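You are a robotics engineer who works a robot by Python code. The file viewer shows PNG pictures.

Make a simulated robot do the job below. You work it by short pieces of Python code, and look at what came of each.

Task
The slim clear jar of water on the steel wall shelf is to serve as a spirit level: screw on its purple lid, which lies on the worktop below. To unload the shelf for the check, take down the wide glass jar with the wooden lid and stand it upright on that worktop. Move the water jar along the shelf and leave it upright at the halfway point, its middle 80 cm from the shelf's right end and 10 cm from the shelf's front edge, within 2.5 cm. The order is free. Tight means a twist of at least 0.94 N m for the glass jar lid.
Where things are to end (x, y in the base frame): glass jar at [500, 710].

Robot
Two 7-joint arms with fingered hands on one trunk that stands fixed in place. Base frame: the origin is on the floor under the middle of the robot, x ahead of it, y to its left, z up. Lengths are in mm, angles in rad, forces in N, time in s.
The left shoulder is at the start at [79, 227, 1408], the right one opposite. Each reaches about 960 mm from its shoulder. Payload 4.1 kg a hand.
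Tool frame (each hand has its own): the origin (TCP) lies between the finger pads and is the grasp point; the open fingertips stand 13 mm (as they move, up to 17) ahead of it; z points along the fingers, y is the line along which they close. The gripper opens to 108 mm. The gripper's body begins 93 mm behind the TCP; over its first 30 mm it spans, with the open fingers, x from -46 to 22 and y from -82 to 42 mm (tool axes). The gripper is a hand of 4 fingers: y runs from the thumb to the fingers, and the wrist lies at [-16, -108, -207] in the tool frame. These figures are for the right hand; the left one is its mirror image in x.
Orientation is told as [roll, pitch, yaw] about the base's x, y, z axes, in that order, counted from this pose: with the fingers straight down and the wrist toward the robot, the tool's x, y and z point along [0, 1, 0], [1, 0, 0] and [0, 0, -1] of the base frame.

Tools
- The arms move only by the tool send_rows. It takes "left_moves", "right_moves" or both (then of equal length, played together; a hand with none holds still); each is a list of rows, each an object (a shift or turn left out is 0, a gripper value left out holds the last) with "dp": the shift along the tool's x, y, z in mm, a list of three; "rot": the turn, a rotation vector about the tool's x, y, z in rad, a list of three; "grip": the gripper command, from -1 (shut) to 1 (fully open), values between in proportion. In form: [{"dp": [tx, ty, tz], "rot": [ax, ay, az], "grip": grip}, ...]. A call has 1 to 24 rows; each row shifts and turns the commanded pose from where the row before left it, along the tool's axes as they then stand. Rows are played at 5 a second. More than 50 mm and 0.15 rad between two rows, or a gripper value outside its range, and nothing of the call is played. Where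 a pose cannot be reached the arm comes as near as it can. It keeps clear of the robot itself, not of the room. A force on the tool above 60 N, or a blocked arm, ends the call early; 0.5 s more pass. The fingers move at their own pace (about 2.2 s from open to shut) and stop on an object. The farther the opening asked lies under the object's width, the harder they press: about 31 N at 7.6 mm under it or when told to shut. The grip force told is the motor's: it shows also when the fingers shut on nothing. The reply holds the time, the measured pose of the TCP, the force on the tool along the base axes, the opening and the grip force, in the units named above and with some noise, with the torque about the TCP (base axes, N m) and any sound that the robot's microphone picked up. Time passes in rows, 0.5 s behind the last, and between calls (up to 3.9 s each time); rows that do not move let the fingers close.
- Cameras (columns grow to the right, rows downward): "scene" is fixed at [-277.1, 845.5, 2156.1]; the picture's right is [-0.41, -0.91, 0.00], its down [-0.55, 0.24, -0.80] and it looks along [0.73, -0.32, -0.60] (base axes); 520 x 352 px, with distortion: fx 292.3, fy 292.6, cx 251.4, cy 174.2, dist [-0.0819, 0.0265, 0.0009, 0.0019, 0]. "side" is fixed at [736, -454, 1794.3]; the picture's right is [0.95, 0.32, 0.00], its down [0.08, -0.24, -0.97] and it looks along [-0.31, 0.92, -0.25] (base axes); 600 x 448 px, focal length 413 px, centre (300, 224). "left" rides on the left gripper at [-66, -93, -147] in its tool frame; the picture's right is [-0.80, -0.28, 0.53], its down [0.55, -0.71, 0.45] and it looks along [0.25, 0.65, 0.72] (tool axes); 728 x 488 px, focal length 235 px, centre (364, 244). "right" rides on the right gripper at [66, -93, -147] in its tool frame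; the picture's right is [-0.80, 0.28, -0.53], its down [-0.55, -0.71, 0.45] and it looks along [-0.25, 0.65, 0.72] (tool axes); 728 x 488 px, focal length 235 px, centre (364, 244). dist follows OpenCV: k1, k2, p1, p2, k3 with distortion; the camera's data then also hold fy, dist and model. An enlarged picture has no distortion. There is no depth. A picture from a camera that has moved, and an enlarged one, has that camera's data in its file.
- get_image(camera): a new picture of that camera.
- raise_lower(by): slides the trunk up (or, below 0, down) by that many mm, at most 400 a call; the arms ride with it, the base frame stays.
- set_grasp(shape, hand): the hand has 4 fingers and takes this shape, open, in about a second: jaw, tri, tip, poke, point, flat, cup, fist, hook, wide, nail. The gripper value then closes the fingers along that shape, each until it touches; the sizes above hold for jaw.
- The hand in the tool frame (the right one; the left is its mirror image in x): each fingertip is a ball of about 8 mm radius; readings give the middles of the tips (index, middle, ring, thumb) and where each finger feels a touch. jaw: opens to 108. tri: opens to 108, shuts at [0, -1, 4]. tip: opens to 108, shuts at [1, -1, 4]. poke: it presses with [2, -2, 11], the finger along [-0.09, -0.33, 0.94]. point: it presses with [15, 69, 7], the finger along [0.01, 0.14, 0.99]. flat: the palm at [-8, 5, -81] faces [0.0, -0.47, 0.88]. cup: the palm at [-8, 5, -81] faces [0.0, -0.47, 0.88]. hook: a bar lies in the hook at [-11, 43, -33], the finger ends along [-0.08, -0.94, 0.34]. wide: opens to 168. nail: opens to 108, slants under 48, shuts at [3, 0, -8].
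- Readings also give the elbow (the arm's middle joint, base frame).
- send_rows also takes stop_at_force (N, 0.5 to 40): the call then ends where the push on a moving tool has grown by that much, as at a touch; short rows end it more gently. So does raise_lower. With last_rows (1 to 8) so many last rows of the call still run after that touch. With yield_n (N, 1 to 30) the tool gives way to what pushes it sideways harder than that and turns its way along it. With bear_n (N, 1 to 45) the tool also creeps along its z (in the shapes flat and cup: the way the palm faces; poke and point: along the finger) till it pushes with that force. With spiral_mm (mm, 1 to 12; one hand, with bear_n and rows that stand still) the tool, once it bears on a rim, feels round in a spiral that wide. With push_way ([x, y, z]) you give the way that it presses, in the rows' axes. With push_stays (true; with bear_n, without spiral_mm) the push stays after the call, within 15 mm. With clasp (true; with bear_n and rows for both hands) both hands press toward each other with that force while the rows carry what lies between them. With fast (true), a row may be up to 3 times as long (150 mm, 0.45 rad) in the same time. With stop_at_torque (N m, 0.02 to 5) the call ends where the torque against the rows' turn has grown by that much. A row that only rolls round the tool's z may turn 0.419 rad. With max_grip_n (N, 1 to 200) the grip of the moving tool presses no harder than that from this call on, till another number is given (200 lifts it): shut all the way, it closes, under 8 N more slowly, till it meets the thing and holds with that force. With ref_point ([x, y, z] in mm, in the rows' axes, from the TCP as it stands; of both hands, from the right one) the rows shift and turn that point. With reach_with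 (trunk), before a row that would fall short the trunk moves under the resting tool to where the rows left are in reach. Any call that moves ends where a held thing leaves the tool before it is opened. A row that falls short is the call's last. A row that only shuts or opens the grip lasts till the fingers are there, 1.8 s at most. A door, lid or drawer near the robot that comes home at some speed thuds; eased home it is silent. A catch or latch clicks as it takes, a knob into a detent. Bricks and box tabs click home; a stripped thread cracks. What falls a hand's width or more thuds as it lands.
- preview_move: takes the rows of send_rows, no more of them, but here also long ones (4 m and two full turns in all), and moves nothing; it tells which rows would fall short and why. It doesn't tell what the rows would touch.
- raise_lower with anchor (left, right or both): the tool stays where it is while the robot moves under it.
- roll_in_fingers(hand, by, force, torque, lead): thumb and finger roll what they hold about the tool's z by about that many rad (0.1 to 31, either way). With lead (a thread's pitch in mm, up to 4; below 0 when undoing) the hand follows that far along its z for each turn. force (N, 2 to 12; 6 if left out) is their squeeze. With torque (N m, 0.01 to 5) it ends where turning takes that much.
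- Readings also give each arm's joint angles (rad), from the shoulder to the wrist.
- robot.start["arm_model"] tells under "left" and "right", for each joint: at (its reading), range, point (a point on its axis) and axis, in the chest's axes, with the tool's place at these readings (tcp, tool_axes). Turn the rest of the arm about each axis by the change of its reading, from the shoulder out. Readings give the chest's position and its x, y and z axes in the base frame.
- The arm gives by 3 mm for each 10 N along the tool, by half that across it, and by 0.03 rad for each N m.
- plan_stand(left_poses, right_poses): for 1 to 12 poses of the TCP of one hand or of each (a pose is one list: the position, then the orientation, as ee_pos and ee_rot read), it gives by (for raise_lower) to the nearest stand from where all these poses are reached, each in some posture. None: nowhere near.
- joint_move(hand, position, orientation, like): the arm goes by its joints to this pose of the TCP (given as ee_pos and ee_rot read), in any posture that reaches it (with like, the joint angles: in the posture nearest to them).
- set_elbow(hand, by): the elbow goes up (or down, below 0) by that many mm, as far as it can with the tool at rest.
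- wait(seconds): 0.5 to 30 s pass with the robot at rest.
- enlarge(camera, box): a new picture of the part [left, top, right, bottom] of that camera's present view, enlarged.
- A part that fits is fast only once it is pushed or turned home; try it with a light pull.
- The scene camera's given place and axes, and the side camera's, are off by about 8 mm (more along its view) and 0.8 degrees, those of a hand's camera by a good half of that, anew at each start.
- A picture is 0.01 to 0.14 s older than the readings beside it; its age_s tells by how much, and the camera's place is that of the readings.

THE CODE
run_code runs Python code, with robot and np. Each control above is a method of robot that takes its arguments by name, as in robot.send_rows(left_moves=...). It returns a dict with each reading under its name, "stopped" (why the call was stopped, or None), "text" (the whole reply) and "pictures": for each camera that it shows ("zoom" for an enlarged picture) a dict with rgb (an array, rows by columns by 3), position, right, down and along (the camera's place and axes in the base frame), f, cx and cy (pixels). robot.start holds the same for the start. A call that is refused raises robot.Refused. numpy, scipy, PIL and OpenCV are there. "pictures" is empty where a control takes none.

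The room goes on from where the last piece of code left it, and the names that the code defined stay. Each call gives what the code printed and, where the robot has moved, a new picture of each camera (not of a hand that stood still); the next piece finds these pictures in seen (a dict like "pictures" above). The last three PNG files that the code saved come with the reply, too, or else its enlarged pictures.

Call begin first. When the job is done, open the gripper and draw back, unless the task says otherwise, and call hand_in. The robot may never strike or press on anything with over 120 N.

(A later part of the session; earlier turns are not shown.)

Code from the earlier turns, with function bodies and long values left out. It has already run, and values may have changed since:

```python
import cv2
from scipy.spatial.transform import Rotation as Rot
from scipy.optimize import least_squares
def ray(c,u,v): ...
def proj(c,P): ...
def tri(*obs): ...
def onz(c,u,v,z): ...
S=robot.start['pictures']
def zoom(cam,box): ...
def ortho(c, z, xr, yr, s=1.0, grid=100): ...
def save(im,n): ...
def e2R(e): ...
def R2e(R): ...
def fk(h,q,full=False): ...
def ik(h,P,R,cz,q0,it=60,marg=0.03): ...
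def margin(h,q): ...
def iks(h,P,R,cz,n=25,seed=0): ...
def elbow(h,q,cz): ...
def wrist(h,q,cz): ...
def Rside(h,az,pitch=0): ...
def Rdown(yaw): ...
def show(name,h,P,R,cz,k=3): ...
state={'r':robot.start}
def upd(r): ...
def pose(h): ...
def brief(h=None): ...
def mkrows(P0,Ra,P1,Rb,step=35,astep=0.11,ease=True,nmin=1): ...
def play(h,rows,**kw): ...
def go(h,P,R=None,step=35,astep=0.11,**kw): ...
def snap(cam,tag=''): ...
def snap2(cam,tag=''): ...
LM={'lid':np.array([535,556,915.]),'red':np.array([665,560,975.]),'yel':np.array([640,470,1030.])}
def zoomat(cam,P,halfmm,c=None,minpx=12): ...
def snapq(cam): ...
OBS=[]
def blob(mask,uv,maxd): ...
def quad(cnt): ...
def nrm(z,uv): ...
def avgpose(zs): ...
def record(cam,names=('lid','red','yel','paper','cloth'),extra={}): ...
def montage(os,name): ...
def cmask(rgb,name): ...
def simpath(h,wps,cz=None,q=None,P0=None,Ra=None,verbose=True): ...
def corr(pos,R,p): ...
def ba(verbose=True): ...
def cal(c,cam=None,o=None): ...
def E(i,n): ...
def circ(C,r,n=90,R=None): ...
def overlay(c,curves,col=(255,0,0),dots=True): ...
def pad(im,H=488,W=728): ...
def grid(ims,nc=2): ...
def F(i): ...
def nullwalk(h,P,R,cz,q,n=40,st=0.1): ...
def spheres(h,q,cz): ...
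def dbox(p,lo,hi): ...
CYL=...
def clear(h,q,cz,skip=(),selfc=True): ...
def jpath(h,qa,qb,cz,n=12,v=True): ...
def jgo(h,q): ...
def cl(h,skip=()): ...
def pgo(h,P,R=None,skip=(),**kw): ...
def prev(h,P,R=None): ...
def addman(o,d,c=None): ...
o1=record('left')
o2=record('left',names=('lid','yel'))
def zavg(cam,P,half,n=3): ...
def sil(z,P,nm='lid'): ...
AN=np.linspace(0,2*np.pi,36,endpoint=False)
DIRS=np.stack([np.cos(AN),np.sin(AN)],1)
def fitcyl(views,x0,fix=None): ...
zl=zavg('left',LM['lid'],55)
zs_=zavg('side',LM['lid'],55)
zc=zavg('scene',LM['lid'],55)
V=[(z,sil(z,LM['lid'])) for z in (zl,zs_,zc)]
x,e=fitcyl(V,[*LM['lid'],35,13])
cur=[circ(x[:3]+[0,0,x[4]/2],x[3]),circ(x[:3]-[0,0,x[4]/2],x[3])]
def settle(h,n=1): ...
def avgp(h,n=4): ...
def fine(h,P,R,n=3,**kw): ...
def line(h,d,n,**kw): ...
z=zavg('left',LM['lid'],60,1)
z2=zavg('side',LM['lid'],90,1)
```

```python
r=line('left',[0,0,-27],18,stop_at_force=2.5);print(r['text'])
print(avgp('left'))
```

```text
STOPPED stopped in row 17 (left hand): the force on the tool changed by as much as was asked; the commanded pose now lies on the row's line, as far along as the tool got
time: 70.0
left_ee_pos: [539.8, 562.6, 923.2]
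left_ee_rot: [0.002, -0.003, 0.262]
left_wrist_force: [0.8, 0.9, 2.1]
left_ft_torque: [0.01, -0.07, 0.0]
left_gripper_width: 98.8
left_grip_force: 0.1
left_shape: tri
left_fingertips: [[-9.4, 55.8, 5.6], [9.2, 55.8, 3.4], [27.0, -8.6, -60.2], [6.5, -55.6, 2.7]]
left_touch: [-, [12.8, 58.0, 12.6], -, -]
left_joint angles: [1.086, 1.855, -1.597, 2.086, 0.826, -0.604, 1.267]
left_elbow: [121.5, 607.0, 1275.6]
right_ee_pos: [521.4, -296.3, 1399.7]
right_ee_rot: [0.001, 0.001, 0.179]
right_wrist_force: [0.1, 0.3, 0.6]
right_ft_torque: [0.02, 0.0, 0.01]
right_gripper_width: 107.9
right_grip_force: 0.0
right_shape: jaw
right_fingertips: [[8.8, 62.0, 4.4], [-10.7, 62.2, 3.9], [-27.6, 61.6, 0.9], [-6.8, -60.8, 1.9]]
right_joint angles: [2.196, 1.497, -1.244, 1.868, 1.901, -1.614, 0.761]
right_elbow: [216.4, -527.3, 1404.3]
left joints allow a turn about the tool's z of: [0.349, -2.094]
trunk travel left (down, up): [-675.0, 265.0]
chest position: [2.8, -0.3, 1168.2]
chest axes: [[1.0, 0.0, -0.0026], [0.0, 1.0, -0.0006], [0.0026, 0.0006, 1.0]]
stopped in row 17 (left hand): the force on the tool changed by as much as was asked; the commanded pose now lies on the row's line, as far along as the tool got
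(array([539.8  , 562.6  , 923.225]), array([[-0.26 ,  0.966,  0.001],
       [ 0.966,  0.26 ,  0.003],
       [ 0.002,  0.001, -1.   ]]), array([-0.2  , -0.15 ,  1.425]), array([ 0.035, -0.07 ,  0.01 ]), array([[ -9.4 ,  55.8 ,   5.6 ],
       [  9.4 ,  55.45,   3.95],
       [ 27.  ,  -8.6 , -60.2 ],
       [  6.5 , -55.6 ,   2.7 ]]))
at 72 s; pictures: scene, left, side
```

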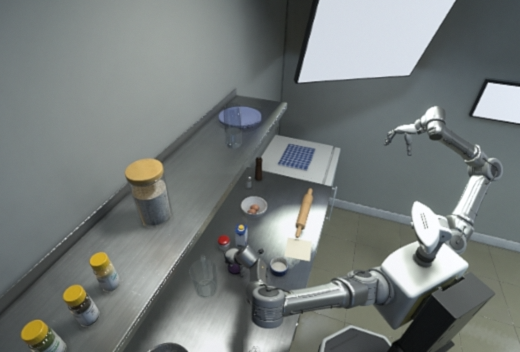

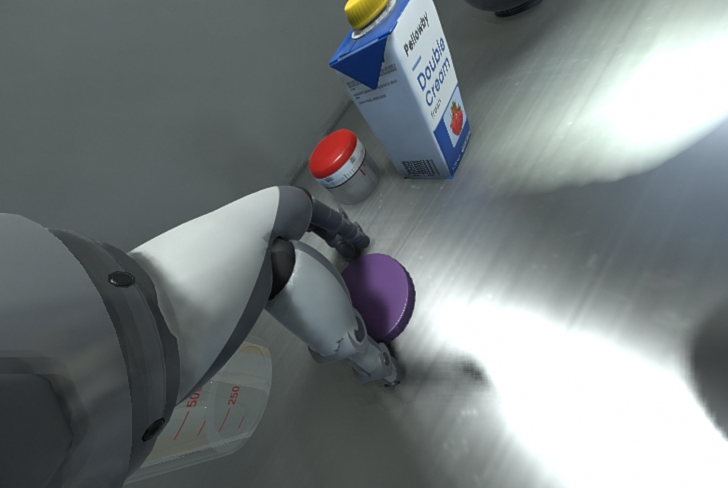

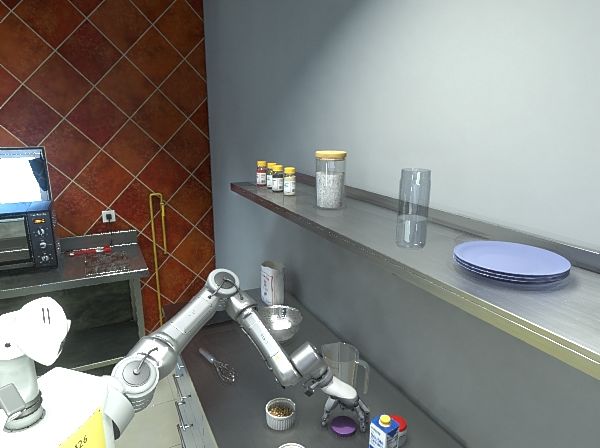

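```python
ZW=910.5
def tell(h):
    r=state['r'];print(h,'pos',r[h+'_ee_pos'],'rot',r[h+'_ee_rot'],'F',r[h+'_wrist_force'],'T',r[h+'_ft_torque'],'w',r[h+'_gripper_width'],'gf',r[h+'_grip_force'],'\n   tips',r[h+'_fingertips'],'touch',r.get(h+'_touch'),[l for l in r['text'].split('\n') if 'sound' in l or 'heard' in l or 'allow' in l or 'microphone' in l],r['stopped'])
line('left',[0,0,2],2)
upd(robot.send_rows(left_moves=[{'grip':0.5},{}]));tell('left')
upd(robot.send_rows(left_moves=[{'grip':-1},{},{},{}],max_grip_n=14));tell('left')
line('left',[0,0,30],6);tell('left')
z2=zavg('side',LM['lid']+[0,0,30],90,1);z=zavg('left',LM['lid']+[0,0,30],60,1);save(grid([z['rgb'],z2['rgb']]),'a.png')
```

```text
left pos [537.2, 562.6, 925.0] rot [0.002, -0.001, 0.262] F [-0.5, 0.3, 0.2] T [-0.02, 0.02, 0.0] w 82.6 gf 0.0 
   tips [[-9.1, 48.4, 4.1], [10.8, 47.4, 3.8], [26.5, -7.8, -60.2], [5.4, -48.7, 3.4]] touch None ["left joints allow a turn about the tool's z of: [0.349, -2.094]"] None
left pos [537.2, 562.6, 924.9] rot [0.002, -0.001, 0.262] F [0.5, -0.2, 0.3] T [-0.01, -0.01, 0.0] w 67.6 gf 14.4 
   tips [[-10.6, 38.9, 3.5], [8.8, 40.4, 3.9], [26.9, -6.4, -66.8], [4.8, -44.8, 2.7]] touch [[-8.7, 34.2, 3.7], [7.6, 34.9, 4.3], None, [3.7, -39.4, 2.9]] ["left joints allow a turn about the tool's z of: [0.349, -2.094]"] None
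left pos [538.4, 561.3, 954.4] rot [0.002, -0.001, 0.262] F [0.8, -0.4, -0.6] T [0.01, 0.02, 0.0] w 66.8 gf 14.4 
   tips [[-10.1, 40.3, 4.2], [8.8, 40.4, 3.9], [27.0, -5.5, -71.5], [5.4, -43.8, 2.4]] touch [[-8.7, 35.1, 3.1], [8.9, 34.0, 4.6], None, [4.4, -38.7, 3.0]] ["left joints allow a turn about the tool's z of: [0.349, -2.094]"] None
at 78 s; pictures: scene, left, side, a.png
```

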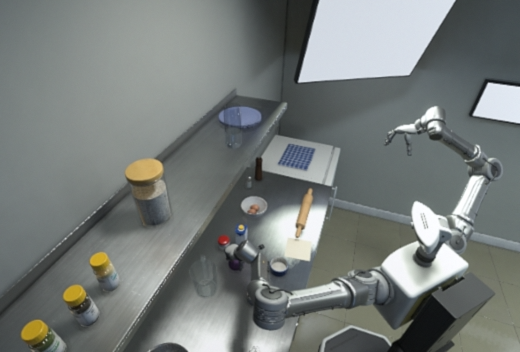

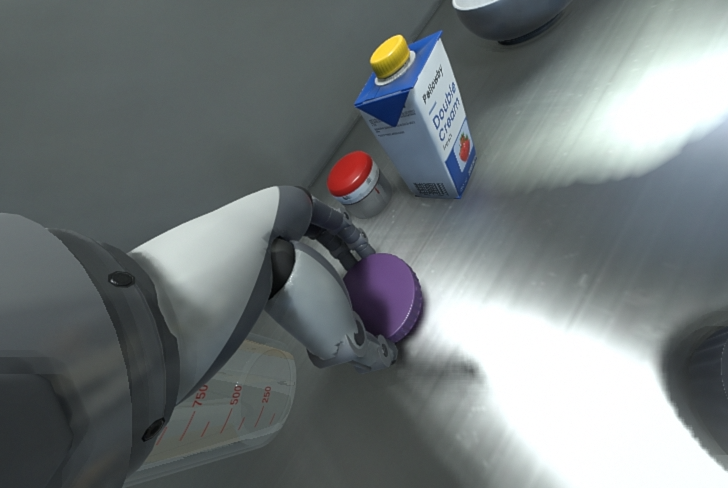

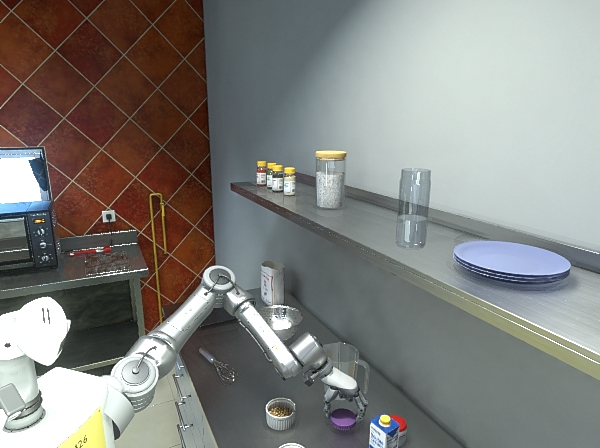

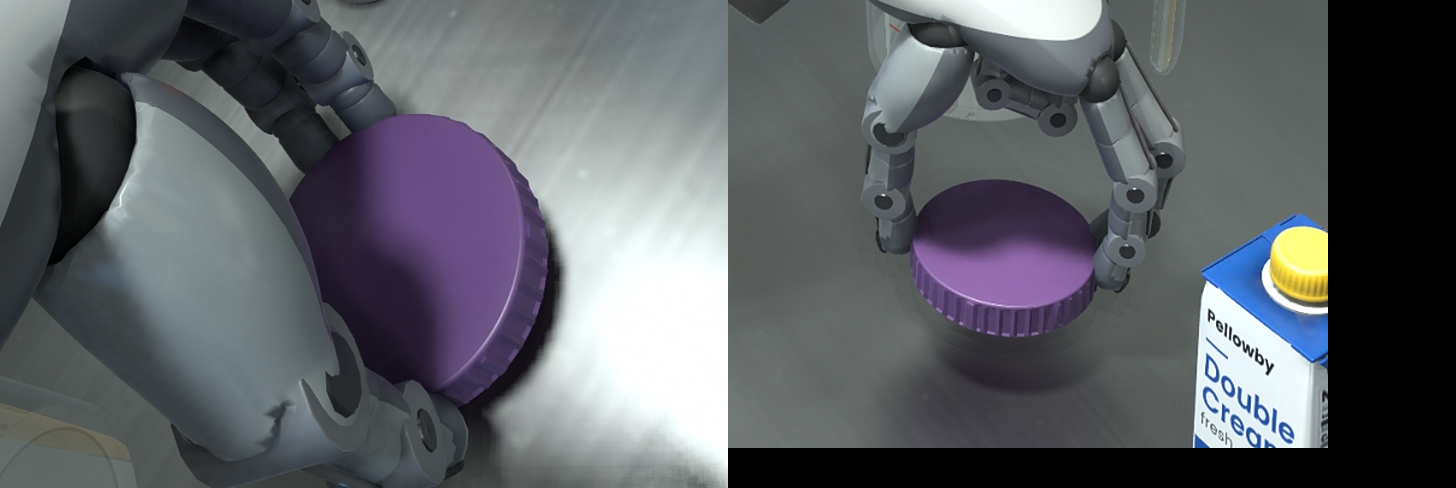

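```python
pgo('left',[530,545,1100],Rdown(12),step=25)
pgo('left',[580,345,1100],Rdown(0),step=30)
pgo('left',[590,345,945],Rdown(0),step=25)
r=line('left',[0,0,-26],17,stop_at_force=2.0);tell('left')
```

```text
go left at [ 529.8  544.5 1099.8] err [0.2 0.5 0.2] ang 0.005 F [1.0, 0.8, 0.2]
   q [1.325, 1.993, -1.299, 2.142, 1.417, -0.953, 0.824] elb [78.8, 595.1, 1308.5] clear (66, 'hand', 'carton')
go left at [ 580.5  343.  1100.1] err [-0.5  2.  -0.1] ang 0.004 F [-0.3, -0.3, -0.4]
   q [1.457, 1.639, -1.26, 2.285, 1.288, -1.152, 1.107] elb [209.0, 582.8, 1289.3] clear (73, 'hand', 'carton')
go left at [590.9 346.5 943.9] err [-0.9 -1.5  1.1] ang 0.004 F [0.4, -0.1, 0.2]
   q [1.147, 1.539, -1.398, 2.271, 0.806, -0.956, 1.318] elb [233.1, 590.5, 1228.7] clear (19, 'hand', 'sbowl')
STOPPED stopped in row 16 (left hand): the force on the tool changed by as much as was asked; the commanded pose now lies on the row's line, as far along as the tool got
left pos [590.8, 346.8, 924.4] rot [0.002, -0.005, -0.001] F [-0.8, -0.3, 0.2] T [0.0, -0.02, -0.02] w 66.9 gf 13.9 
   tips [[-8.9, 38.7, 4.1], [9.4, 39.3, 3.9], [27.0, -5.5, -71.5], [5.4, -43.8, 2.4]] touch [[-9.7, 35.4, 4.5], [8.1, 34.0, 4.0], None, [4.7, -39.8, 3.1]] ["left joints allow a turn about the tool's z of: [4.014, -1.745]"] stopped in row 16 (left hand): the force on the tool changed by as much as was asked; the commanded pose now lies on the row's line, as far along as the tool got
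at 89 s; pictures: scene, left, side
```

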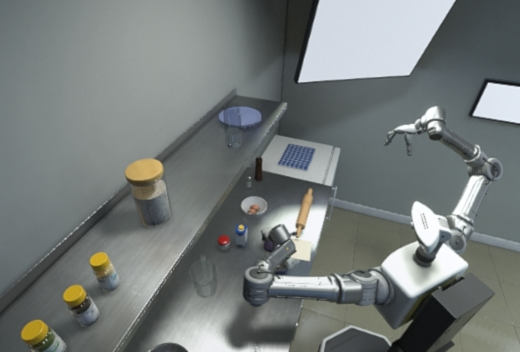

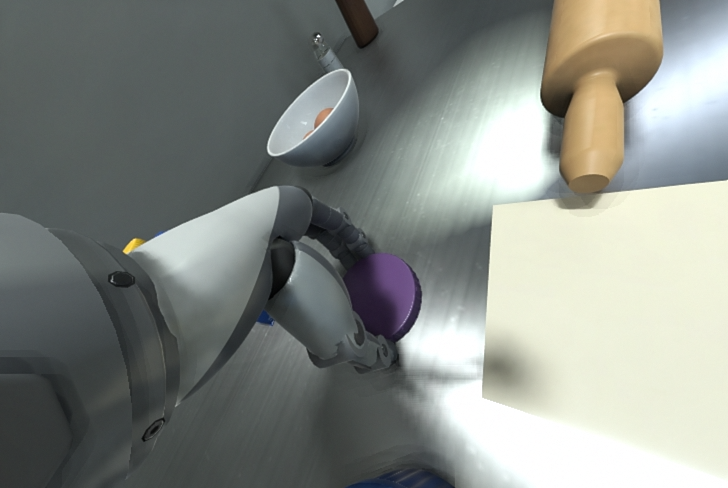

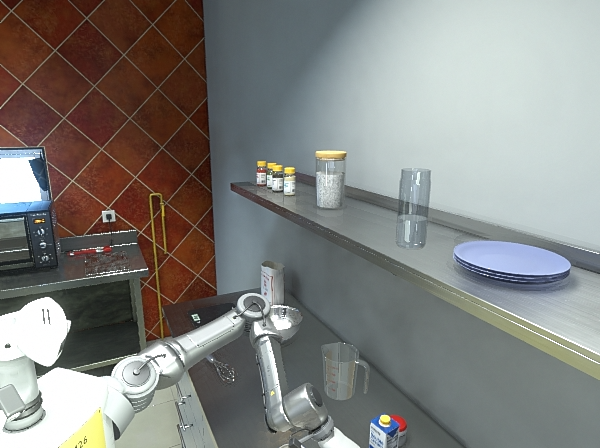

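```python
upd(robot.send_rows(left_moves=[{'grip':0.75},{},{}]));tell('left')
o=record('left',names=());addman(o,{'p0':(493,206),'p3':(482.5,398.5)})
LM['lid2']=np.array([589,349,918.])
line('left',[0,0,60],5)
def recl(cam,nm='lid2'):
    o=record(cam,names=('yel','paper'),extra={nm:(LM[nm],70)})
    if nm in o['ex']:
        z=o['ex'][nm];h=sil(z,LM[nm])
        if h is not None:
            M=cv2.moments(h.astype(np.float32));o['pts'][nm]=nrm(z,(M['m10']/M['m00'],M['m01']/M['m00']))
            im=z['rgb'].copy();cv2.polylines(im,[h.astype(np.int32)],True,(0,255,0),2);o['tiles'].append(cv2.resize(im,(240,160),interpolation=cv2.INTER_AREA))
    return o
pgo('left',[590,345,1020],Rdown(0));o1=recl('left')
pgo('left',[560,330,1150],Rdown(0));o2=recl('left')
montage([o1,o2],'m.png')
```

```text
left pos [589.0, 347.3, 923.0] rot [0.002, -0.003, -0.001] F [0.6, -0.1, -0.4] T [0.01, -0.02, -0.02] w 94.1 gf 0.1 
   tips [[-10.7, 54.6, 4.2], [9.2, 54.8, 4.4], [27.7, -7.9, -60.0], [5.9, -55.2, 3.1]] touch None ["left joints allow a turn about the tool's z of: [4.014, -1.745]"] None
obs 17 left []
go left at [ 588.   344.  1020.2] err [ 2.   1.  -0.2] ang 0.007 F [-0.8, -0.7, 0.1]
   q [1.272, 1.597, -1.302, 2.297, 1.054, -1.044, 1.206] elb [220.3, 587.5, 1257.0] clear (46, 'hand', 'carton')
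obs 18 left []
go left at [ 560.8  329.8 1150.5] err [-0.8  0.2 -0.5] ang 0.005 F [-0.5, -0.4, 0.6]
   q [1.545, 1.648, -1.175, 2.307, 1.415, -1.269, 1.098] elb [204.3, 580.0, 1304.1] clear (123, 'hand', 'carton')
obs 19 left ['p0', 'p1', 'p2', 'p3']
at 95 s; pictures: scene, left, side, m.png
```

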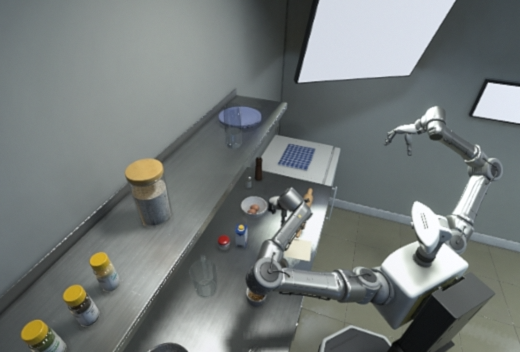

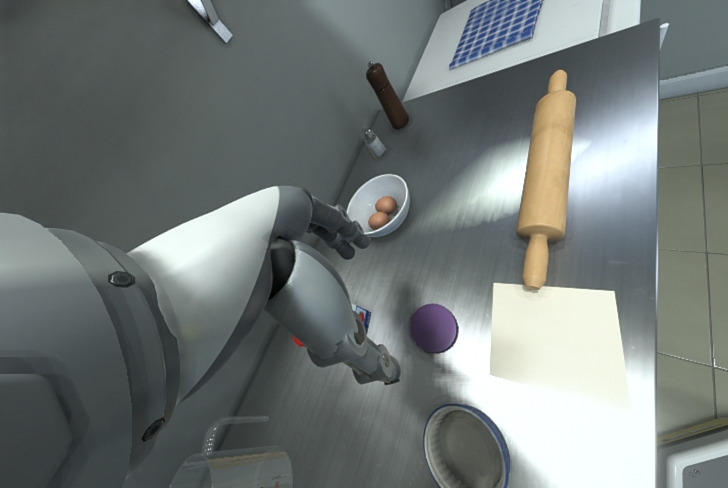

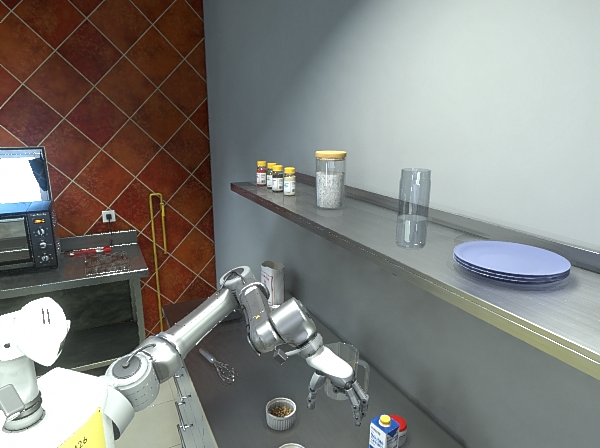

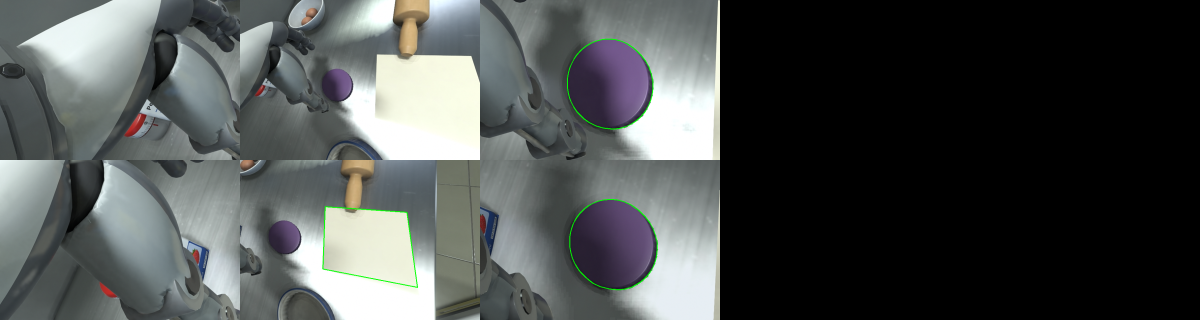

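```python
ba()
print('garlic',tri((cal(S['side'],'side'),289.5,170),(cal(S['scene'],'scene'),99,259)))
CYL['spice']=([150,1050],100,1510,1600)
def sim2(h,wps,cz,q,skip=()):
    P0,Ra=fk(h,q);P0=P0+[5,1.5,cz];Ra=Rot.from_matrix(Ra).as_matrix()
    for P1,Rb in wps:
        P1=np.array(P1,float);rv=Rot.from_matrix(Ra.T@Rb).as_rotvec();n=max(2,int(max(np.linalg.norm(P1-P0)/25,np.linalg.norm(rv)/0.08)));bad=0;mm=9;cs=[]
        for i in range(1,n+1):
            q,ok=ik(h,P0+(P1-P0)*i/n,Ra@Rot.from_rotvec(rv*i/n).as_matrix(),cz,q);bad+=not ok;mm=min(mm,margin(h,q));cs.append(clear(h,q,cz,skip))
        print(P1,'bad',bad,'/',n,'marg %.2f'%mm,q.round(2),'elb',elbow(h,q,cz).round(),'wr',wrist(h,q,cz).round(),min(cs))
        P0,Ra=P1,Rb
    return q
q=np.array(state['r']['left_joint angles'])
W=np.array([406.4,854,1607]);Rw=Rside('left',55,18);aw=np.array([np.cos(np.radians(55)),np.sin(np.radians(55)),0])
q=sim2('left',[([480,450,1150],Rside('left',20,55)),([380,560,1150],Rside('left',45,18))],1168,q)
q=sim2('left',[([330,560,1350],Rside('left',50,18)),([290,590,1610],Rw),(W-aw*130,Rw),(W,Rw),(W+[0,0,30],Rw),([250,600,1640],Rw),([250,600,1150],Rw),([280,720,1100],Rw),([280,720,1008],Rw)],1368,q,skip=('wide',))
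for cz in (1268,1368):
    print(cz);q2,ok=ik('left',[280,720,1008],Rw,cz,q)
    for qq in nullwalk('left',[280,720,1008],Rw,cz,q2,st=0.35): print(qq.round(2),elbow('left',qq,cz).round(),'%.2f'%margin('left',qq),clear('left',qq,cz))
```

```text
left [-2.4 -4.2 -4.8  3.7 -8.8  2.9] sd [1.7 1.5 2.1 1.4 1.  1.6]
right [-1.7  6.8  0.6 -0.1  0.3  2.1] sd [2.1 2.4 2.2 2.2 1.9 1.9]
side [ 1.7 -1.9 -0.1  3.9  2.9 -7. ] sd [4.3 4.1 2.6 3.  3.5 1.8]
scene [ 2.7  8.9  7.  -7.   1.6 -4.4] sd [3.6 3.  3.  1.5 2.4 2.5]
cloth [1347.9 -284.5  853.3] [4.7 3.2 5. ]
corner [ 991.7   69.9 1507.7] [2.5 1.6 3. ]
lid [538.3 563.  916.4] [1.  0.9 3. ]
lid2 [580.  339.1 939.1] [ 7.1  5.1 22.1]
mouth [ 691.3  490.8 1685.1] [1.6 1.3 2.8]
p0 [606.9 229.1 909.2] [0.9 0.9 3. ]
p1 [529.1 126.  910.5] [0.9 0.9 3.1]
p2 [426.8 203.2 910.4] [0.8 0.8 3.1]
p3 [503.7 306.2 909.3] [0.8 0.8 3. ]
red [685.4 568.6 960.9] [1.8 1.2 4.2]
rice [ 405.8  853.3 1619.6] [1.4 1.7 3.1]
wat [ 691.9  491.3 1578. ] [1.4 1.3 2.8]
wood [ 405.7  854.2 1680.6] [1.5 1.7 3.1]
yel [ 664.1  477.7 1039.4] [0.9 1.  2.9]
rms 1.0662230925881866 [('left', 'p2', 9.4)]
nuis [0.251 0.214 0.212 0.353 0.592 0.449]
garlic (array([ 214.842,  993.719, 1606.862]), [2.8, 2.8])
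[ 480.  450. 1150.] bad 15 / 24 marg 0.03 [ 1.57  1.76 -1.29  2.48  1.3  -1.98  2.97] elb [ 165.  590. 1310.] wr [ 402.  343. 1330.] (107, 'hand', 'carton')
[ 380.  560. 1150.] bad 9 / 9 marg 0.03 [-0.38  1.28  0.19  2.48 -0.15 -1.98  2.97] elb [  16.  606. 1069.] wr [ 287.  426. 1156.] (17, 'elb', 'whisk')
[ 330.  560. 1350.] bad 2 / 3 marg 0.03 [ 0.52  0.26  0.42  2.48 -1.19 -1.84  1.47] elb [ 299.  330. 1068.] wr [ 294.  338. 1400.] (65, 'elb', 'top')
[ 290.  590. 1610.] bad 2 / 10 marg 0.03 [ 1.29  0.75  0.42  2.13 -1.26 -1.97  0.92] elb [ 426.  424. 1376.] wr [ 263.  363. 1659.] (76, 'elb', 'sbowl')
[ 331.835  747.51  1607.   ] bad 0 / 6 marg 0.08 [ 1.16  0.81  0.68  1.81 -0.99 -1.67  1.22] elb [ 398.  463. 1341.] wr [ 305.  520. 1656.] (57, 'hand', 'shelf')
[ 406.4  854.  1607. ] bad 0 / 5 marg 0.38 [ 1.17  0.89  0.71  1.38 -0.94 -1.43  1.51] elb [ 384.  483. 1355.] wr [ 379.  627. 1656.] (25, 'fore', 'shelf')
[ 406.4  854.  1637. ] bad 0 / 2 marg 0.57 [ 1.24  0.92  0.67  1.31 -0.95 -1.44  1.51] elb [ 383.  486. 1384.] wr [ 379.  627. 1686.] (28, 'fore', 'shelf')
[ 250.  600. 1640.] bad 0 / 11 marg 0.03 [ 1.4   0.85  0.42  2.1  -1.23 -1.98  0.81] elb [ 414.  441. 1425.] wr [ 223.  372. 1689.] (46, 'fore', 'shelf')
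[ 250.  600. 1150.] bad 11 / 19 marg 0.03 [-0.31  0.05  0.35  2.4  -1.04 -1.5   2.34] elb [-18. 266. 996.] wr [ 223.  373. 1199.] (36, 'elb', 'top')
[ 280.  720. 1100.] bad 0 / 5 marg 0.18 [-0.26  0.22  0.52  2.05 -0.86 -1.32  2.5 ] elb [  -4.  336. 1004.] wr [ 253.  493. 1149.] (66, 'elb', 'body')
[ 280.  720. 1008.] bad 0 / 3 marg 0.25 [-0.3   0.15  0.49  1.82 -0.99 -1.15  2.75] elb [ -18.  308. 1001.] wr [ 253.  493. 1057.] (41, 'wr', 'ram')
1268
[-0.44  0.56  0.25  2.08 -0.68 -1.62  2.82] [-67. 443. 972.] 0.19 (41, 'wr', 'ram')
[-0.35  0.38  0.39  2.07 -0.78 -1.48  2.63] [-39. 389. 932.] 0.37 (36, 'fore', 'top')
[-0.24  0.21  0.54  2.07 -0.85 -1.33  2.46] [  2. 335. 903.] 0.45 (24, 'fore', 'top')
[-0.11  0.07  0.7   2.07 -0.9  -1.17  2.3 ] [ 53. 286. 888.] 0.45 (17, 'fore', 'top')
[ 0.05 -0.05  0.89  2.07 -0.93 -1.02  2.14] [110. 244. 887.] 0.35 (16, 'fore', 'top')
[ 0.21 -0.13  1.08  2.07 -0.93 -0.87  1.97] [168. 213. 897.] 0.27 (12, 'elb', 'body')
[ 0.39 -0.18  1.27  2.08 -0.89 -0.75  1.79] [224. 191. 918.] 0.22 (16, 'fore', 'top')
[ 0.56 -0.19  1.45  2.09 -0.82 -0.65  1.59] [275. 179. 945.] 0.21 (20, 'fore', 'top')
[ 0.72 -0.18  1.61  2.11 -0.71 -0.57  1.36] [319. 175. 975.] 0.22 (12, 'elb', 'top')
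[ 0.85 -0.14  1.74  2.13 -0.56 -0.53  1.11] [ 356.  178. 1007.] 0.26 (24, 'elb', 'top')
[ 0.97 -0.1   1.86  2.16 -0.4  -0.52  0.86] [ 386.  185. 1039.] 0.30 (40, 'wr', 'ram')
[ 1.07 -0.04  1.96  2.19 -0.23 -0.53  0.6 ] [ 411.  196. 1072.] 0.32 (40, 'wr', 'ram')
[ 1.17  0.03  2.07  2.22 -0.06 -0.57  0.35] [ 433.  211. 1106.] 0.29 (40, 'wr', 'ram')
[ 1.26  0.12  2.18  2.25  0.11 -0.63  0.1 ] [ 450.  232. 1144.] 0.26 (40, 'wr', 'ram')
[ 1.35  0.22  2.29  2.28  0.26 -0.71 -0.15] [ 463.  259. 1185.] 0.24 (40, 'wr', 'ram')
[ 1.44  0.35  2.4   2.3   0.38 -0.82 -0.38] [ 468.  295. 1231.] 0.16 (40, 'wr', 'ram')
[ 1.52  0.51  2.52  2.31  0.48 -0.95 -0.6 ] [ 462.  340. 1278.] 0.05 (40, 'wr', 'ram')
1368
[-0.39  0.31  0.32  1.83 -0.9  -1.32  2.89] [ -52.  361. 1025.] 0.11 (41, 'wr', 'ram')
[-0.3   0.15  0.49  1.82 -0.99 -1.15  2.75] [ -18.  308. 1001.] 0.25 (41, 'wr', 'ram')
[-0.18  0.    0.68  1.82 -1.07 -0.98  2.62] [ 26. 259. 988.] 0.38 (41, 'wr', 'ram')
[-0.04 -0.12  0.88  1.82 -1.12 -0.82  2.5 ] [ 77. 220. 985.] 0.29 (16, 'elb', 'body')
[ 0.12 -0.2   1.1   1.82 -1.15 -0.66  2.37] [130. 190. 992.] 0.20 (-12, 'elb', 'body')
[ 0.29 -0.24  1.31  1.83 -1.15 -0.51  2.23] [ 183.  171. 1007.] 0.16 (-11, 'elb', 'body')
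[ 0.45 -0.26  1.51  1.83 -1.09 -0.39  2.05] [ 233.  162. 1026.] 0.15 (26, 'elb', 'body')
[ 0.59 -0.24  1.66  1.85 -0.97 -0.31  1.83] [ 272.  160. 1047.] 0.16 (41, 'wr', 'ram')
[ 0.69 -0.22  1.76  1.87 -0.8  -0.27  1.57] [ 302.  163. 1065.] 0.18 (40, 'wr', 'ram')
[ 0.76 -0.19  1.84  1.9  -0.6  -0.26  1.31] [ 324.  167. 1081.] 0.21 (40, 'wr', 'ram')
[ 0.83 -0.17  1.9   1.93 -0.4  -0.28  1.05] [ 343.  172. 1096.] 0.23 (41, 'wr', 'ram')
[ 0.89 -0.13  1.97  1.97 -0.19 -0.31  0.79] [ 360.  178. 1112.] 0.27 (40, 'wr', 'ram')
[ 0.95 -0.09  2.05  2.01  0.01 -0.35  0.53] [ 378.  187. 1129.] 0.31 (40, 'wr', 'ram')
[ 1.02 -0.04  2.15  2.05  0.2  -0.41  0.28] [ 396.  200. 1150.] 0.36 (40, 'wr', 'ram')
[ 1.09  0.03  2.26  2.08  0.38 -0.5   0.04] [ 415.  218. 1175.] 0.30 (40, 'wr', 'ram')
[ 1.17  0.13  2.39  2.1   0.53 -0.61 -0.2 ] [ 433.  245. 1207.] 0.18 (40, 'wr', 'ram')
[ 1.24  0.26  2.53  2.12  0.63 -0.74 -0.41] [ 447.  283. 1244.] 0.04 (40, 'wr', 'ram')
at 95 s; pictures: none, as the robot has not moved
```

```python
for o in OBS[19:20]:
    o['pts'].pop('p2',None)
q0=np.array(state['r']['left_joint angles'])
for pitch,az in ((18,65),(25,65),(25,80)):
  Rw=Rside('left',az,pitch);print('=== pitch',pitch,'az',az)
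  for cz in (1368,1428):
    q2,ok=ik('left',W,Rw,cz,[1.42,0.48,1.31,1.46,-1.72,-0.79,1.84])
    print(cz)
    for qq in nullwalk('left',W,Rw,cz,q2,st=0.5): print(qq.round(2),elbow('left',qq,cz).round(),'%.2f'%margin('left',qq),clear('left',qq,cz,('wide',)))
```

```text
f')
[ 1.89  0.53  1.75  1.38 -2.45 -0.54  1.86] [ 441.  309. 1596.] 0.41 (59, 'hand', 'shelf')
[ 2.01  0.53  1.9   1.45 -2.81 -0.43  2.1 ] [ 426.  299. 1633.] 0.05 (59, 'hand', 'shelf')
=== pitch 25 az 80
1368
[ 1.15  1.17  0.13  0.99 -0.78 -1.88  2.04] [ 325.  539. 1403.] 0.12 (2, 'fore', 'shelf')
[ 1.23  1.03  0.39  0.95 -1.12 -1.72  1.95] [ 363.  507. 1400.] 0.28 (0, 'fore', 'shelf')
[ 1.34  0.9   0.67  0.94 -1.45 -1.55  1.9 ] [ 395.  469. 1410.] 0.46 (4, 'fore', 'shelf')
[ 1.46  0.79  0.95  0.95 -1.77 -1.36  1.91] [ 420.  431. 1432.] 0.65 (15, 'fore', 'shelf')
[ 1.6   0.7   1.22  0.98 -2.11 -1.18  1.97] [ 434.  394. 1464.] 0.76 (31, 'fore', 'shelf')
[ 1.75  0.64  1.48  1.03 -2.45 -1.03  2.08] [ 437.  364. 1503.] 0.41 (51, 'fore', 'shelf')
[ 1.89  0.62  1.71  1.1  -2.8  -0.91  2.24] [ 429.  340. 1545.] 0.06 (59, 'hand', 'shelf')
[ 1.91  0.61  1.73  1.1  -2.83 -0.9   2.26] [ 428.  339. 1548.] 0.04 (59, 'hand', 'shelf')
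[ 1.91  0.61  1.73  1.1  -2.83 -0.9   2.26] [ 428.  339. 1548.] 0.04 (59, 'hand', 'shelf')
[ 1.91  0.61  1.73  1.1  -2.83 -0.9   2.26] [ 428.  339. 1548.] 0.04 (59, 'hand', 'shelf')
[ 1.91  0.61  1.73  1.1  -2.83 -0.9   2.26] [ 428.  339. 1548.] 0.04 (59, 'hand', 'shelf')
[ 1.91  0.61  1.73  1.1  -2.83 -0.9   2.26] [ 428.  339. 1548.] 0.04 (59, 'hand', 'shelf')
[ 1.91  0.61  1.73  1.1  -2.83 -0.9   2.26] [ 428.  339. 1548.] 0.04 (59, 'hand', 'shelf')
[ 1.91  0.61  1.73  1.1  -2.83 -0.9   2.26] [ 428.  339. 1548.] 0.04 (59, 'hand', 'shelf')
[ 1.91  0.61  1.73  1.1  -2.83 -0.9   2.26] [ 428.  339. 1548.] 0.04 (59, 'hand', 'shelf')
[ 1.91  0.61  1.73  1.1  -2.83 -0.9   2.26] [ 428.  339. 1548.] 0.04 (59, 'hand', 'shelf')
[ 1.91  0.61  1.73  1.1  -2.83 -0.9   2.26] [ 428.  339. 1548.] 0.04 (59, 'hand', 'shelf')
[ 1.91  0.61  1.73  1.1  -2.83 -0.9   2.26] [ 428.  339. 1548.] 0.04 (59, 'hand', 'shelf')
[ 1.91  0.61  1.73  1.1  -2.83 -0.9   2.26] [ 428.  339. 1548.] 0.04 (59, 'hand', 'shelf')
[ 1.91  0.61  1.73  1.1  -2.83 -0.9   2.26] [ 428.  339. 1548.] 0.04 (59, 'hand', 'shelf')
[ 1.91  0.61  1.73  1.1  -2.83 -0.9   2.26] [ 428.  339. 1548.] 0.04 (59, 'hand', 'shelf')
[ 1.91  0.61  1.73  1.1  -2.83 -0.9   2.26] [ 428.  339. 1548.] 0.04 (59, 'hand', 'shelf')
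[ 1.91  0.61  1.73  1.1  -2.83 -0.9   2.26] [ 428.  339. 1548.] 0.04 (59, 'hand', 'shelf')
[ 1.91  0.61  1.73  1.1  -2.83 -0.9   2.26] [ 428.  339. 1548.] 0.04 (59, 'hand', 'shelf')
[ 1.91  0.61  1.73  1.1  -2.83 -0.9   2.26] [ 428.  339. 1548.] 0.04 (59, 'hand', 'shelf')
[ 1.91  0.61  1.73  1.1  -2.83 -0.9   2.26] [ 428.  339. 1548.] 0.04 (59, 'hand', 'shelf')
[ 1.91  0.61  1.73  1.1  -2.83 -0.9   2.26] [ 428.  339. 1548.] 0.04 (59, 'hand', 'shelf')
[ 1.91  0.61  1.73  1.1  -2.83 -0.9   2.26] [ 428.  339. 1548.] 0.04 (59, 'hand', 'shelf')
[ 1.91  0.61  1.73  1.1  -2.83 -0.9   2.26] [ 428.  339. 1548.] 0.04 (59, 'hand', 'shelf')
[ 1.91  0.61  1.73  1.1  -2.83 -0.9   2.26] [ 428.  339. 1548.] 0.04 (59, 'hand', 'shelf')
[ 1.91  0.61  1.73  1.1  -2.83 -0.9   2.26] [ 428.  339. 1548.] 0.04 (59, 'hand', 'shelf')
[ 1.91  0.61  1.73  1.1  -2.83 -0.9   2.26] [ 428.  339. 1548.] 0.04 (59, 'hand', 'shelf')
[ 1.91  0.61  1.73  1.1  -2.83 -0.9   2.26] [ 428.  339. 1548.] 0.04 (59, 'hand', 'shelf')
[ 1.91  0.61  1.73  1.1  -2.83 -0.9   2.26] [ 428.  339. 1548.] 0.04 (59, 'hand', 'shelf')
[ 1.91  0.61  1.73  1.1  -2.83 -0.9   2.26] [ 428.  339. 1548.] 0.04 (59, 'hand', 'shelf')
[ 1.91  0.61  1.73  1.1  -2.83 -0.9   2.26] [ 428.  339. 1548.] 0.04 (59, 'hand', 'shelf')
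[ 1.91  0.61  1.73  1.1  -2.83 -0.9   2.26] [ 428.  339. 1548.] 0.04 (59, 'hand', 'shelf')
[ 1.91  0.61  1.73  1.1  -2.83 -0.9   2.26] [ 428.  339. 1548.] 0.04 (59, 'hand', 'shelf')
[ 1.91  0.61  1.73  1.1  -2.83 -0.9   2.26] [ 428.  339. 1548.] 0.04 (59, 'hand', 'shelf')
[ 1.91  0.61  1.73  1.1  -2.83 -0.9   2.26] [ 428.  339. 1548.] 0.04 (59, 'hand', 'shelf')
[ 1.91  0.61  1.73  1.1  -2.83 -0.9   2.26] [ 428.  339. 1548.] 0.04 (59, 'hand', 'shelf')
[ 1.91  0.61  1.73  1.1  -2.83 -0.9   2.26] [ 428.  339. 1548.] 0.04 (59, 'hand', 'shelf')
[ 1.91  0.61  1.73  1.1  -2.83 -0.9   2.26] [ 428.  339. 1548.] 0.04 (59, 'hand', 'shelf')
[ 1.91  0.61  1.73  1.1  -2.83 -0.9   2.26] [ 428.  339. 1548.] 0.04 (59, 'hand', 'shelf')
1428
[ 0.93  1.17  0.17  1.14 -0.68 -1.96  2.11] [ 302.  555. 1411.] 0.05 (6, 'fore', 'shelf')
[ 0.93  1.17  0.17  1.14 -0.68 -1.96  2.11] [ 302.  555. 1411.] 0.05 (6, 'fore', 'shelf')
[ 0.93  1.17  0.17  1.14 -0.68 -1.96  2.11] [ 302.  555. 1411.] 0.05 (6, 'fore', 'shelf')
[ 0.93  1.17  0.17  1.14 -0.68 -1.96  2.11] [ 302.  555. 1411.] 0.05 (6, 'fore', 'shelf')
[ 0.93  1.17  0.17  1.14 -0.68 -1.96  2.11] [ 302.  555. 1411.] 0.05 (6, 'fore', 'shelf')
[ 0.93  1.17  0.17  1.14 -0.68 -1.96  2.11] [ 302.  555. 1411.] 0.05 (6, 'fore', 'shelf')
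[ 0.93  1.17  0.17  1.14 -0.68 -1.96  2.11] [ 302.  555. 1411.] 0.05 (6, 'fore', 'shelf')
[ 0.93  1.17  0.17  1.14 -0.68 -1.96  2.11] [ 302.  555. 1411.] 0.05 (6, 'fore', 'shelf')
[ 0.93  1.17  0.17  1.14 -0.68 -1.96  2.11] [ 302.  555. 1411.] 0.05 (6, 'fore', 'shelf')
[ 0.93  1.17  0.17  1.14 -0.68 -1.96  2.11] [ 302.  555. 1411.] 0.05 (6, 'fore', 'shelf')
[ 0.93  1.17  0.17  1.14 -0.68 -1.96  2.11] [ 302.  555. 1411.] 0.05 (6, 'fore', 'shelf')
[ 0.93  1.17  0.17  1.14 -0.68 -1.96  2.11] [ 302.  555. 1411.] 0.05 (6, 'fore', 'shelf')
[ 0.93  1.17  0.17  1.14 -0.68 -1.96  2.11] [ 302.  555. 1411.] 0.05 (6, 'fore', 'shelf')
[ 0.93  1.17  0.17  1.14 -0.68 -1.96  2.11] [ 302.  555. 1411.] 0.05 (6, 'fore', 'shelf')
[ 0.93  1.17  0.17  1.14 -0.68 -1.96  2.11] [ 302.  555. 1411.] 0.05 (6, 'fore', 'shelf')
[ 0.93  1.17  0.17  1.14 -0.68 -1.96  2.11] [ 302.  555. 1411.] 0.05 (6, 'fore', 'shelf')
[ 0.93  1.17  0.17  1.14 -0.68 -1.96  2.11] [ 302.  555. 1411.] 0.05 (6, 'fore', 'shelf')
[ 0.93  1.17  0.17  1.14 -0.68 -1.96  2.11] [ 302.  555. 1411.] 0.05 (6, 'fore', 'shelf')
[ 0.93  1.17  0.17  1.14 -0.68 -1.96  2.11] [ 302.  555. 1411.] 0.05 (6, 'fore', 'shelf')
[ 0.93  1.17  0.17  1.14 -0.68 -1.96  2.11] [ 302.  555. 1411.] 0.05 (6, 'fore', 'shelf')
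[ 0.93  1.17  0.17  1.14 -0.68 -1.96  2.11] [ 302.  555. 1411.] 0.05 (6, 'fore', 'shelf')
[ 0.93  1.17  0.17  1.14 -0.68 -1.96  2.11] [ 302.  555. 1411.] 0.05 (6, 'fore', 'shelf')
[ 0.93  1.17  0.17  1.14 -0.68 -1.96  2.11] [ 302.  555. 1411.] 0.05 (6, 'fore', 'shelf')
[ 0.93  1.17  0.17  1.14 -0.68 -1.96  2.11] [ 302.  555. 1411.] 0.05 (6, 'fore', 'shelf')
[ 0.93  1.17  0.17  1.14 -0.68 -1.96  2.11] [ 302.  555. 1411.] 0.05 (6, 'fore', 'shelf')
[ 0.93  1.17  0.17  1.14 -0.68 -1.96  2.11] [ 302.  555. 1411.] 0.05 (6, 'fore', 'shelf')
[ 0.93  1.17  0.17  1.14 -0.68 -1.96  2.11] [ 302.  555. 1411.] 0.05 (6, 'fore', 'shelf')
[ 0.93  1.17  0.17  1.14 -0.68 -1.96  2.11] [ 302.  555. 1411.] 0.05 (6, 'fore', 'shelf')
[ 0.93  1.17  0.17  1.14 -0.68 -1.96  2.11] [ 302.  555. 1411.] 0.05 (6, 'fore', 'shelf')
[ 0.93  1.17  0.17  1.14 -0.69 -1.96  2.11] [ 302.  555. 1411.] 0.05 (6, 'fore', 'shelf')
[ 0.93  1.17  0.17  1.14 -0.68 -1.96  2.11] [ 302.  555. 1411.] 0.05 (6, 'fore', 'shelf')
[ 0.93  1.17  0.18  1.14 -0.69 -1.95  2.11] [ 302.  555. 1411.] 0.05 (6, 'fore', 'shelf')
[ 0.93  1.17  0.17  1.14 -0.68 -1.96  2.11] [ 301.  556. 1411.] 0.05 (6, 'fore', 'shelf')
[ 0.93  1.16  0.19  1.14 -0.7  -1.95  2.1 ] [ 304.  553. 1410.] 0.06 (5, 'fore', 'shelf')
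[ 0.92  1.19  0.15  1.15 -0.65 -1.97  2.13] [ 297.  558. 1413.] 0.04 (7, 'fore', 'shelf')
[ 0.96  1.12  0.25  1.13 -0.79 -1.91  2.07] [ 315.  545. 1406.] 0.10 (4, 'fore', 'shelf')
[ 1.06  0.97  0.49  1.09 -1.11 -1.73  1.96] [ 359.  508. 1401.] 0.27 (1, 'fore', 'shelf')
[ 1.19  0.82  0.75  1.08 -1.43 -1.53  1.9 ] [ 398.  465. 1412.] 0.48 (5, 'fore', 'shelf')
[ 1.34  0.71  1.01  1.09 -1.74 -1.32  1.9 ] [ 428.  421. 1438.] 0.69 (18, 'fore', 'shelf')
[ 1.5   0.62  1.28  1.11 -2.06 -1.12  1.96] [ 446.  382. 1477.] 0.81 (36, 'fore', 'shelf')
[ 1.65  0.57  1.53  1.16 -2.39 -0.95  2.09] [ 452.  351. 1522.] 0.48 (58, 'fore', 'shelf')
[ 1.81  0.56  1.75  1.22 -2.73 -0.82  2.26] [ 446.  329. 1568.] 0.13 (59, 'hand', 'shelf')
at 95 s; pictures: none, as the robot has not moved
```

```python
def nullwalk(h,P,R,cz,q,n=40,st=0.1):
    out={0:np.array(q)}
    for sg in (1,-1):
        qq=np.array(q);vp=None
        for k in range(1,n):
            p,r,pts,axs=fk(h,qq,True);J=np.vstack([np.cross(axs,p-pts).T/300,axs.T]);v=np.linalg.svd(J)[2][-1]
            if vp is None: v=v*sg*np.sign(v[2])
            elif v@vp<0: v=-v
            vp=v;q2,ok=ik(h,P,R,cz,qq+v*st)
            if not ok or margin(h,q2)<0.035 or np.linalg.norm(q2-qq)<0.5*st: break
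            qq=q2;out[sg*k]=qq
    return [out[k] for k in sorted(out)]
def nw(h,P,R,cz,q,st=0.45,skip=()):
    q2,ok=ik(h,P,R,cz,q);L=nullwalk(h,P,R,cz,q2,st=st)
    for qq in L: print('    ',qq.round(2),elbow(h,qq,cz).round(),'%.2f'%margin(h,qq),clear(h,qq,cz,skip))
    return L
def adir(az): return np.array([np.cos(np.radians(az)),np.sin(np.radians(az)),0])
RS=lambda az,p=18: Rside('left',az,p)
q=sim2('left',[([660,130,1300],RS(-30,30))],1368,q0)
L=nw('left',[660,130,1300],RS(-30,30),1368,q)
Rw=RS(50)
qg,ok=ik('left',W,Rw,1368,[1.5,0.55,1.25,1.55,-1.3,-0.9,1.4]);print(qg,elbow('left',qg,1368))
print('back from grasp')
q=sim2('left',[(W+[0,0,25],Rw),([330,750,1632],Rw),([400,540,1632],RS(55)),([560,330,1632],RS(50)),([600,290,1400],RS(45)),([560,330,1200],RS(45)),([400,600,1160],RS(65)),([280,720,1130],RS(65)),([280,720,1008],RS(65))],1368,qg,skip=('wide',))
```

```text
[ 660.  130. 1300.] bad 0 / 18 marg 0.05 [ 1.24  0.96 -1.27  2.33  0.29 -1.76  2.95] elb [ 398.  465. 1354.] wr [ 444.  130. 1390.] (58, 'hand', 'shelf')
     [ 1.24  0.96 -1.27  2.33  0.29 -1.76  2.95] [ 398.  465. 1354.] 0.05 (96, 'elb', 'shelf')
     [ 1.04  0.83 -1.02  2.3   0.18 -1.84  2.72] [ 395.  446. 1276.] 0.17 (163, 'elb', 'shelf')
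     [ 0.88  0.65 -0.81  2.26  0.03 -1.88  2.46] [ 386.  405. 1202.] 0.12 (166, 'elb', 'sbowl')
     [ 0.77  0.44 -0.62  2.22 -0.14 -1.88  2.18] [ 371.  346. 1141.] 0.12 (106, 'elb', 'sbowl')
     [ 0.7   0.21 -0.46  2.18 -0.32 -1.84  1.9 ] [ 352.  272. 1099.] 0.17 (86, 'elb', 'sbowl')
     [ 0.66 -0.04 -0.29  2.15 -0.48 -1.75  1.63] [ 328.  187. 1080.] 0.26 (97, 'elb', 'top')
     [ 0.65 -0.29 -0.11  2.12 -0.62 -1.61  1.37] [ 302.  100. 1088.] 0.11 (92, 'elb', 'body')
[ 1.589  0.649  1.157  1.395 -1.311 -0.973  1.166] [ 442.736  377.85  1455.788]
back from grasp
[ 406.4  854.  1632. ] bad 0 / 2 marg 1.02 [ 1.63  0.68  1.12  1.34 -1.34 -0.99  1.19] elb [ 437.  382. 1473.] wr [ 360.  630. 1681.] (66, 'fore', 'shelf')
[ 330.  750. 1632.] bad 0 / 5 marg 0.75 [ 1.71  0.52  1.05  1.76 -1.32 -1.12  0.85] elb [ 455.  317. 1488.] wr [ 283.  526. 1681.] (82, 'hand', 'shelf')
[ 400.  540. 1632.] bad 0 / 8 marg 0.47 [ 1.6   0.07  0.78  1.91 -1.76 -1.29  1.21] elb [ 470.  160. 1402.] wr [ 373.  313. 1681.] (83, 'hand', 'shelf')
[ 560.  330. 1632.] bad 0 / 10 marg 0.17 [ 1.57 -0.23  0.6   1.49 -1.99 -1.61  1.73] elb [ 433.   54. 1362.] wr [ 513.  106. 1681.] (126, 'hand', 'shelf')
[ 600.  290. 1400.] bad 0 / 9 marg 0.03 [ 0.96 -0.37  0.26  1.67 -1.81 -1.67  2.04] elb [ 358.   59. 1167.] wr [ 534.   71. 1449.] (103, 'hand', 'shelf')
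[ 560.  330. 1200.] bad 0 / 8 marg 0.03 [ 0.41 -0.37  0.09  1.77 -1.69 -1.57  2.38] elb [ 230.   93. 1048.] wr [ 494.  111. 1249.] (20, 'elb', 'body')
[ 400.  600. 1160.] bad 0 / 12 marg 0.05 [ 0.25 -0.06  0.51  1.96 -1.39 -1.48  2.32] elb [ 195.  228. 1004.] wr [ 413.  371. 1209.] (3, 'elb', 'body')
[ 280.  720. 1130.] bad 0 / 6 marg 0.37 [ 0.03  0.08  0.74  2.02 -1.06 -1.31  2.3 ] elb [107. 290. 990.] wr [ 293.  491. 1179.] (37, 'elb', 'body')
[ 280.  720. 1008.] bad 0 / 4 marg 0.32 [-0.07 -0.01  0.72  1.75 -1.19 -1.12  2.68] elb [ 69. 256. 985.] wr [ 293.  491. 1057.] (25, 'wr', 'ram')
at 95 s; pictures: none, as the robot has not moved
```

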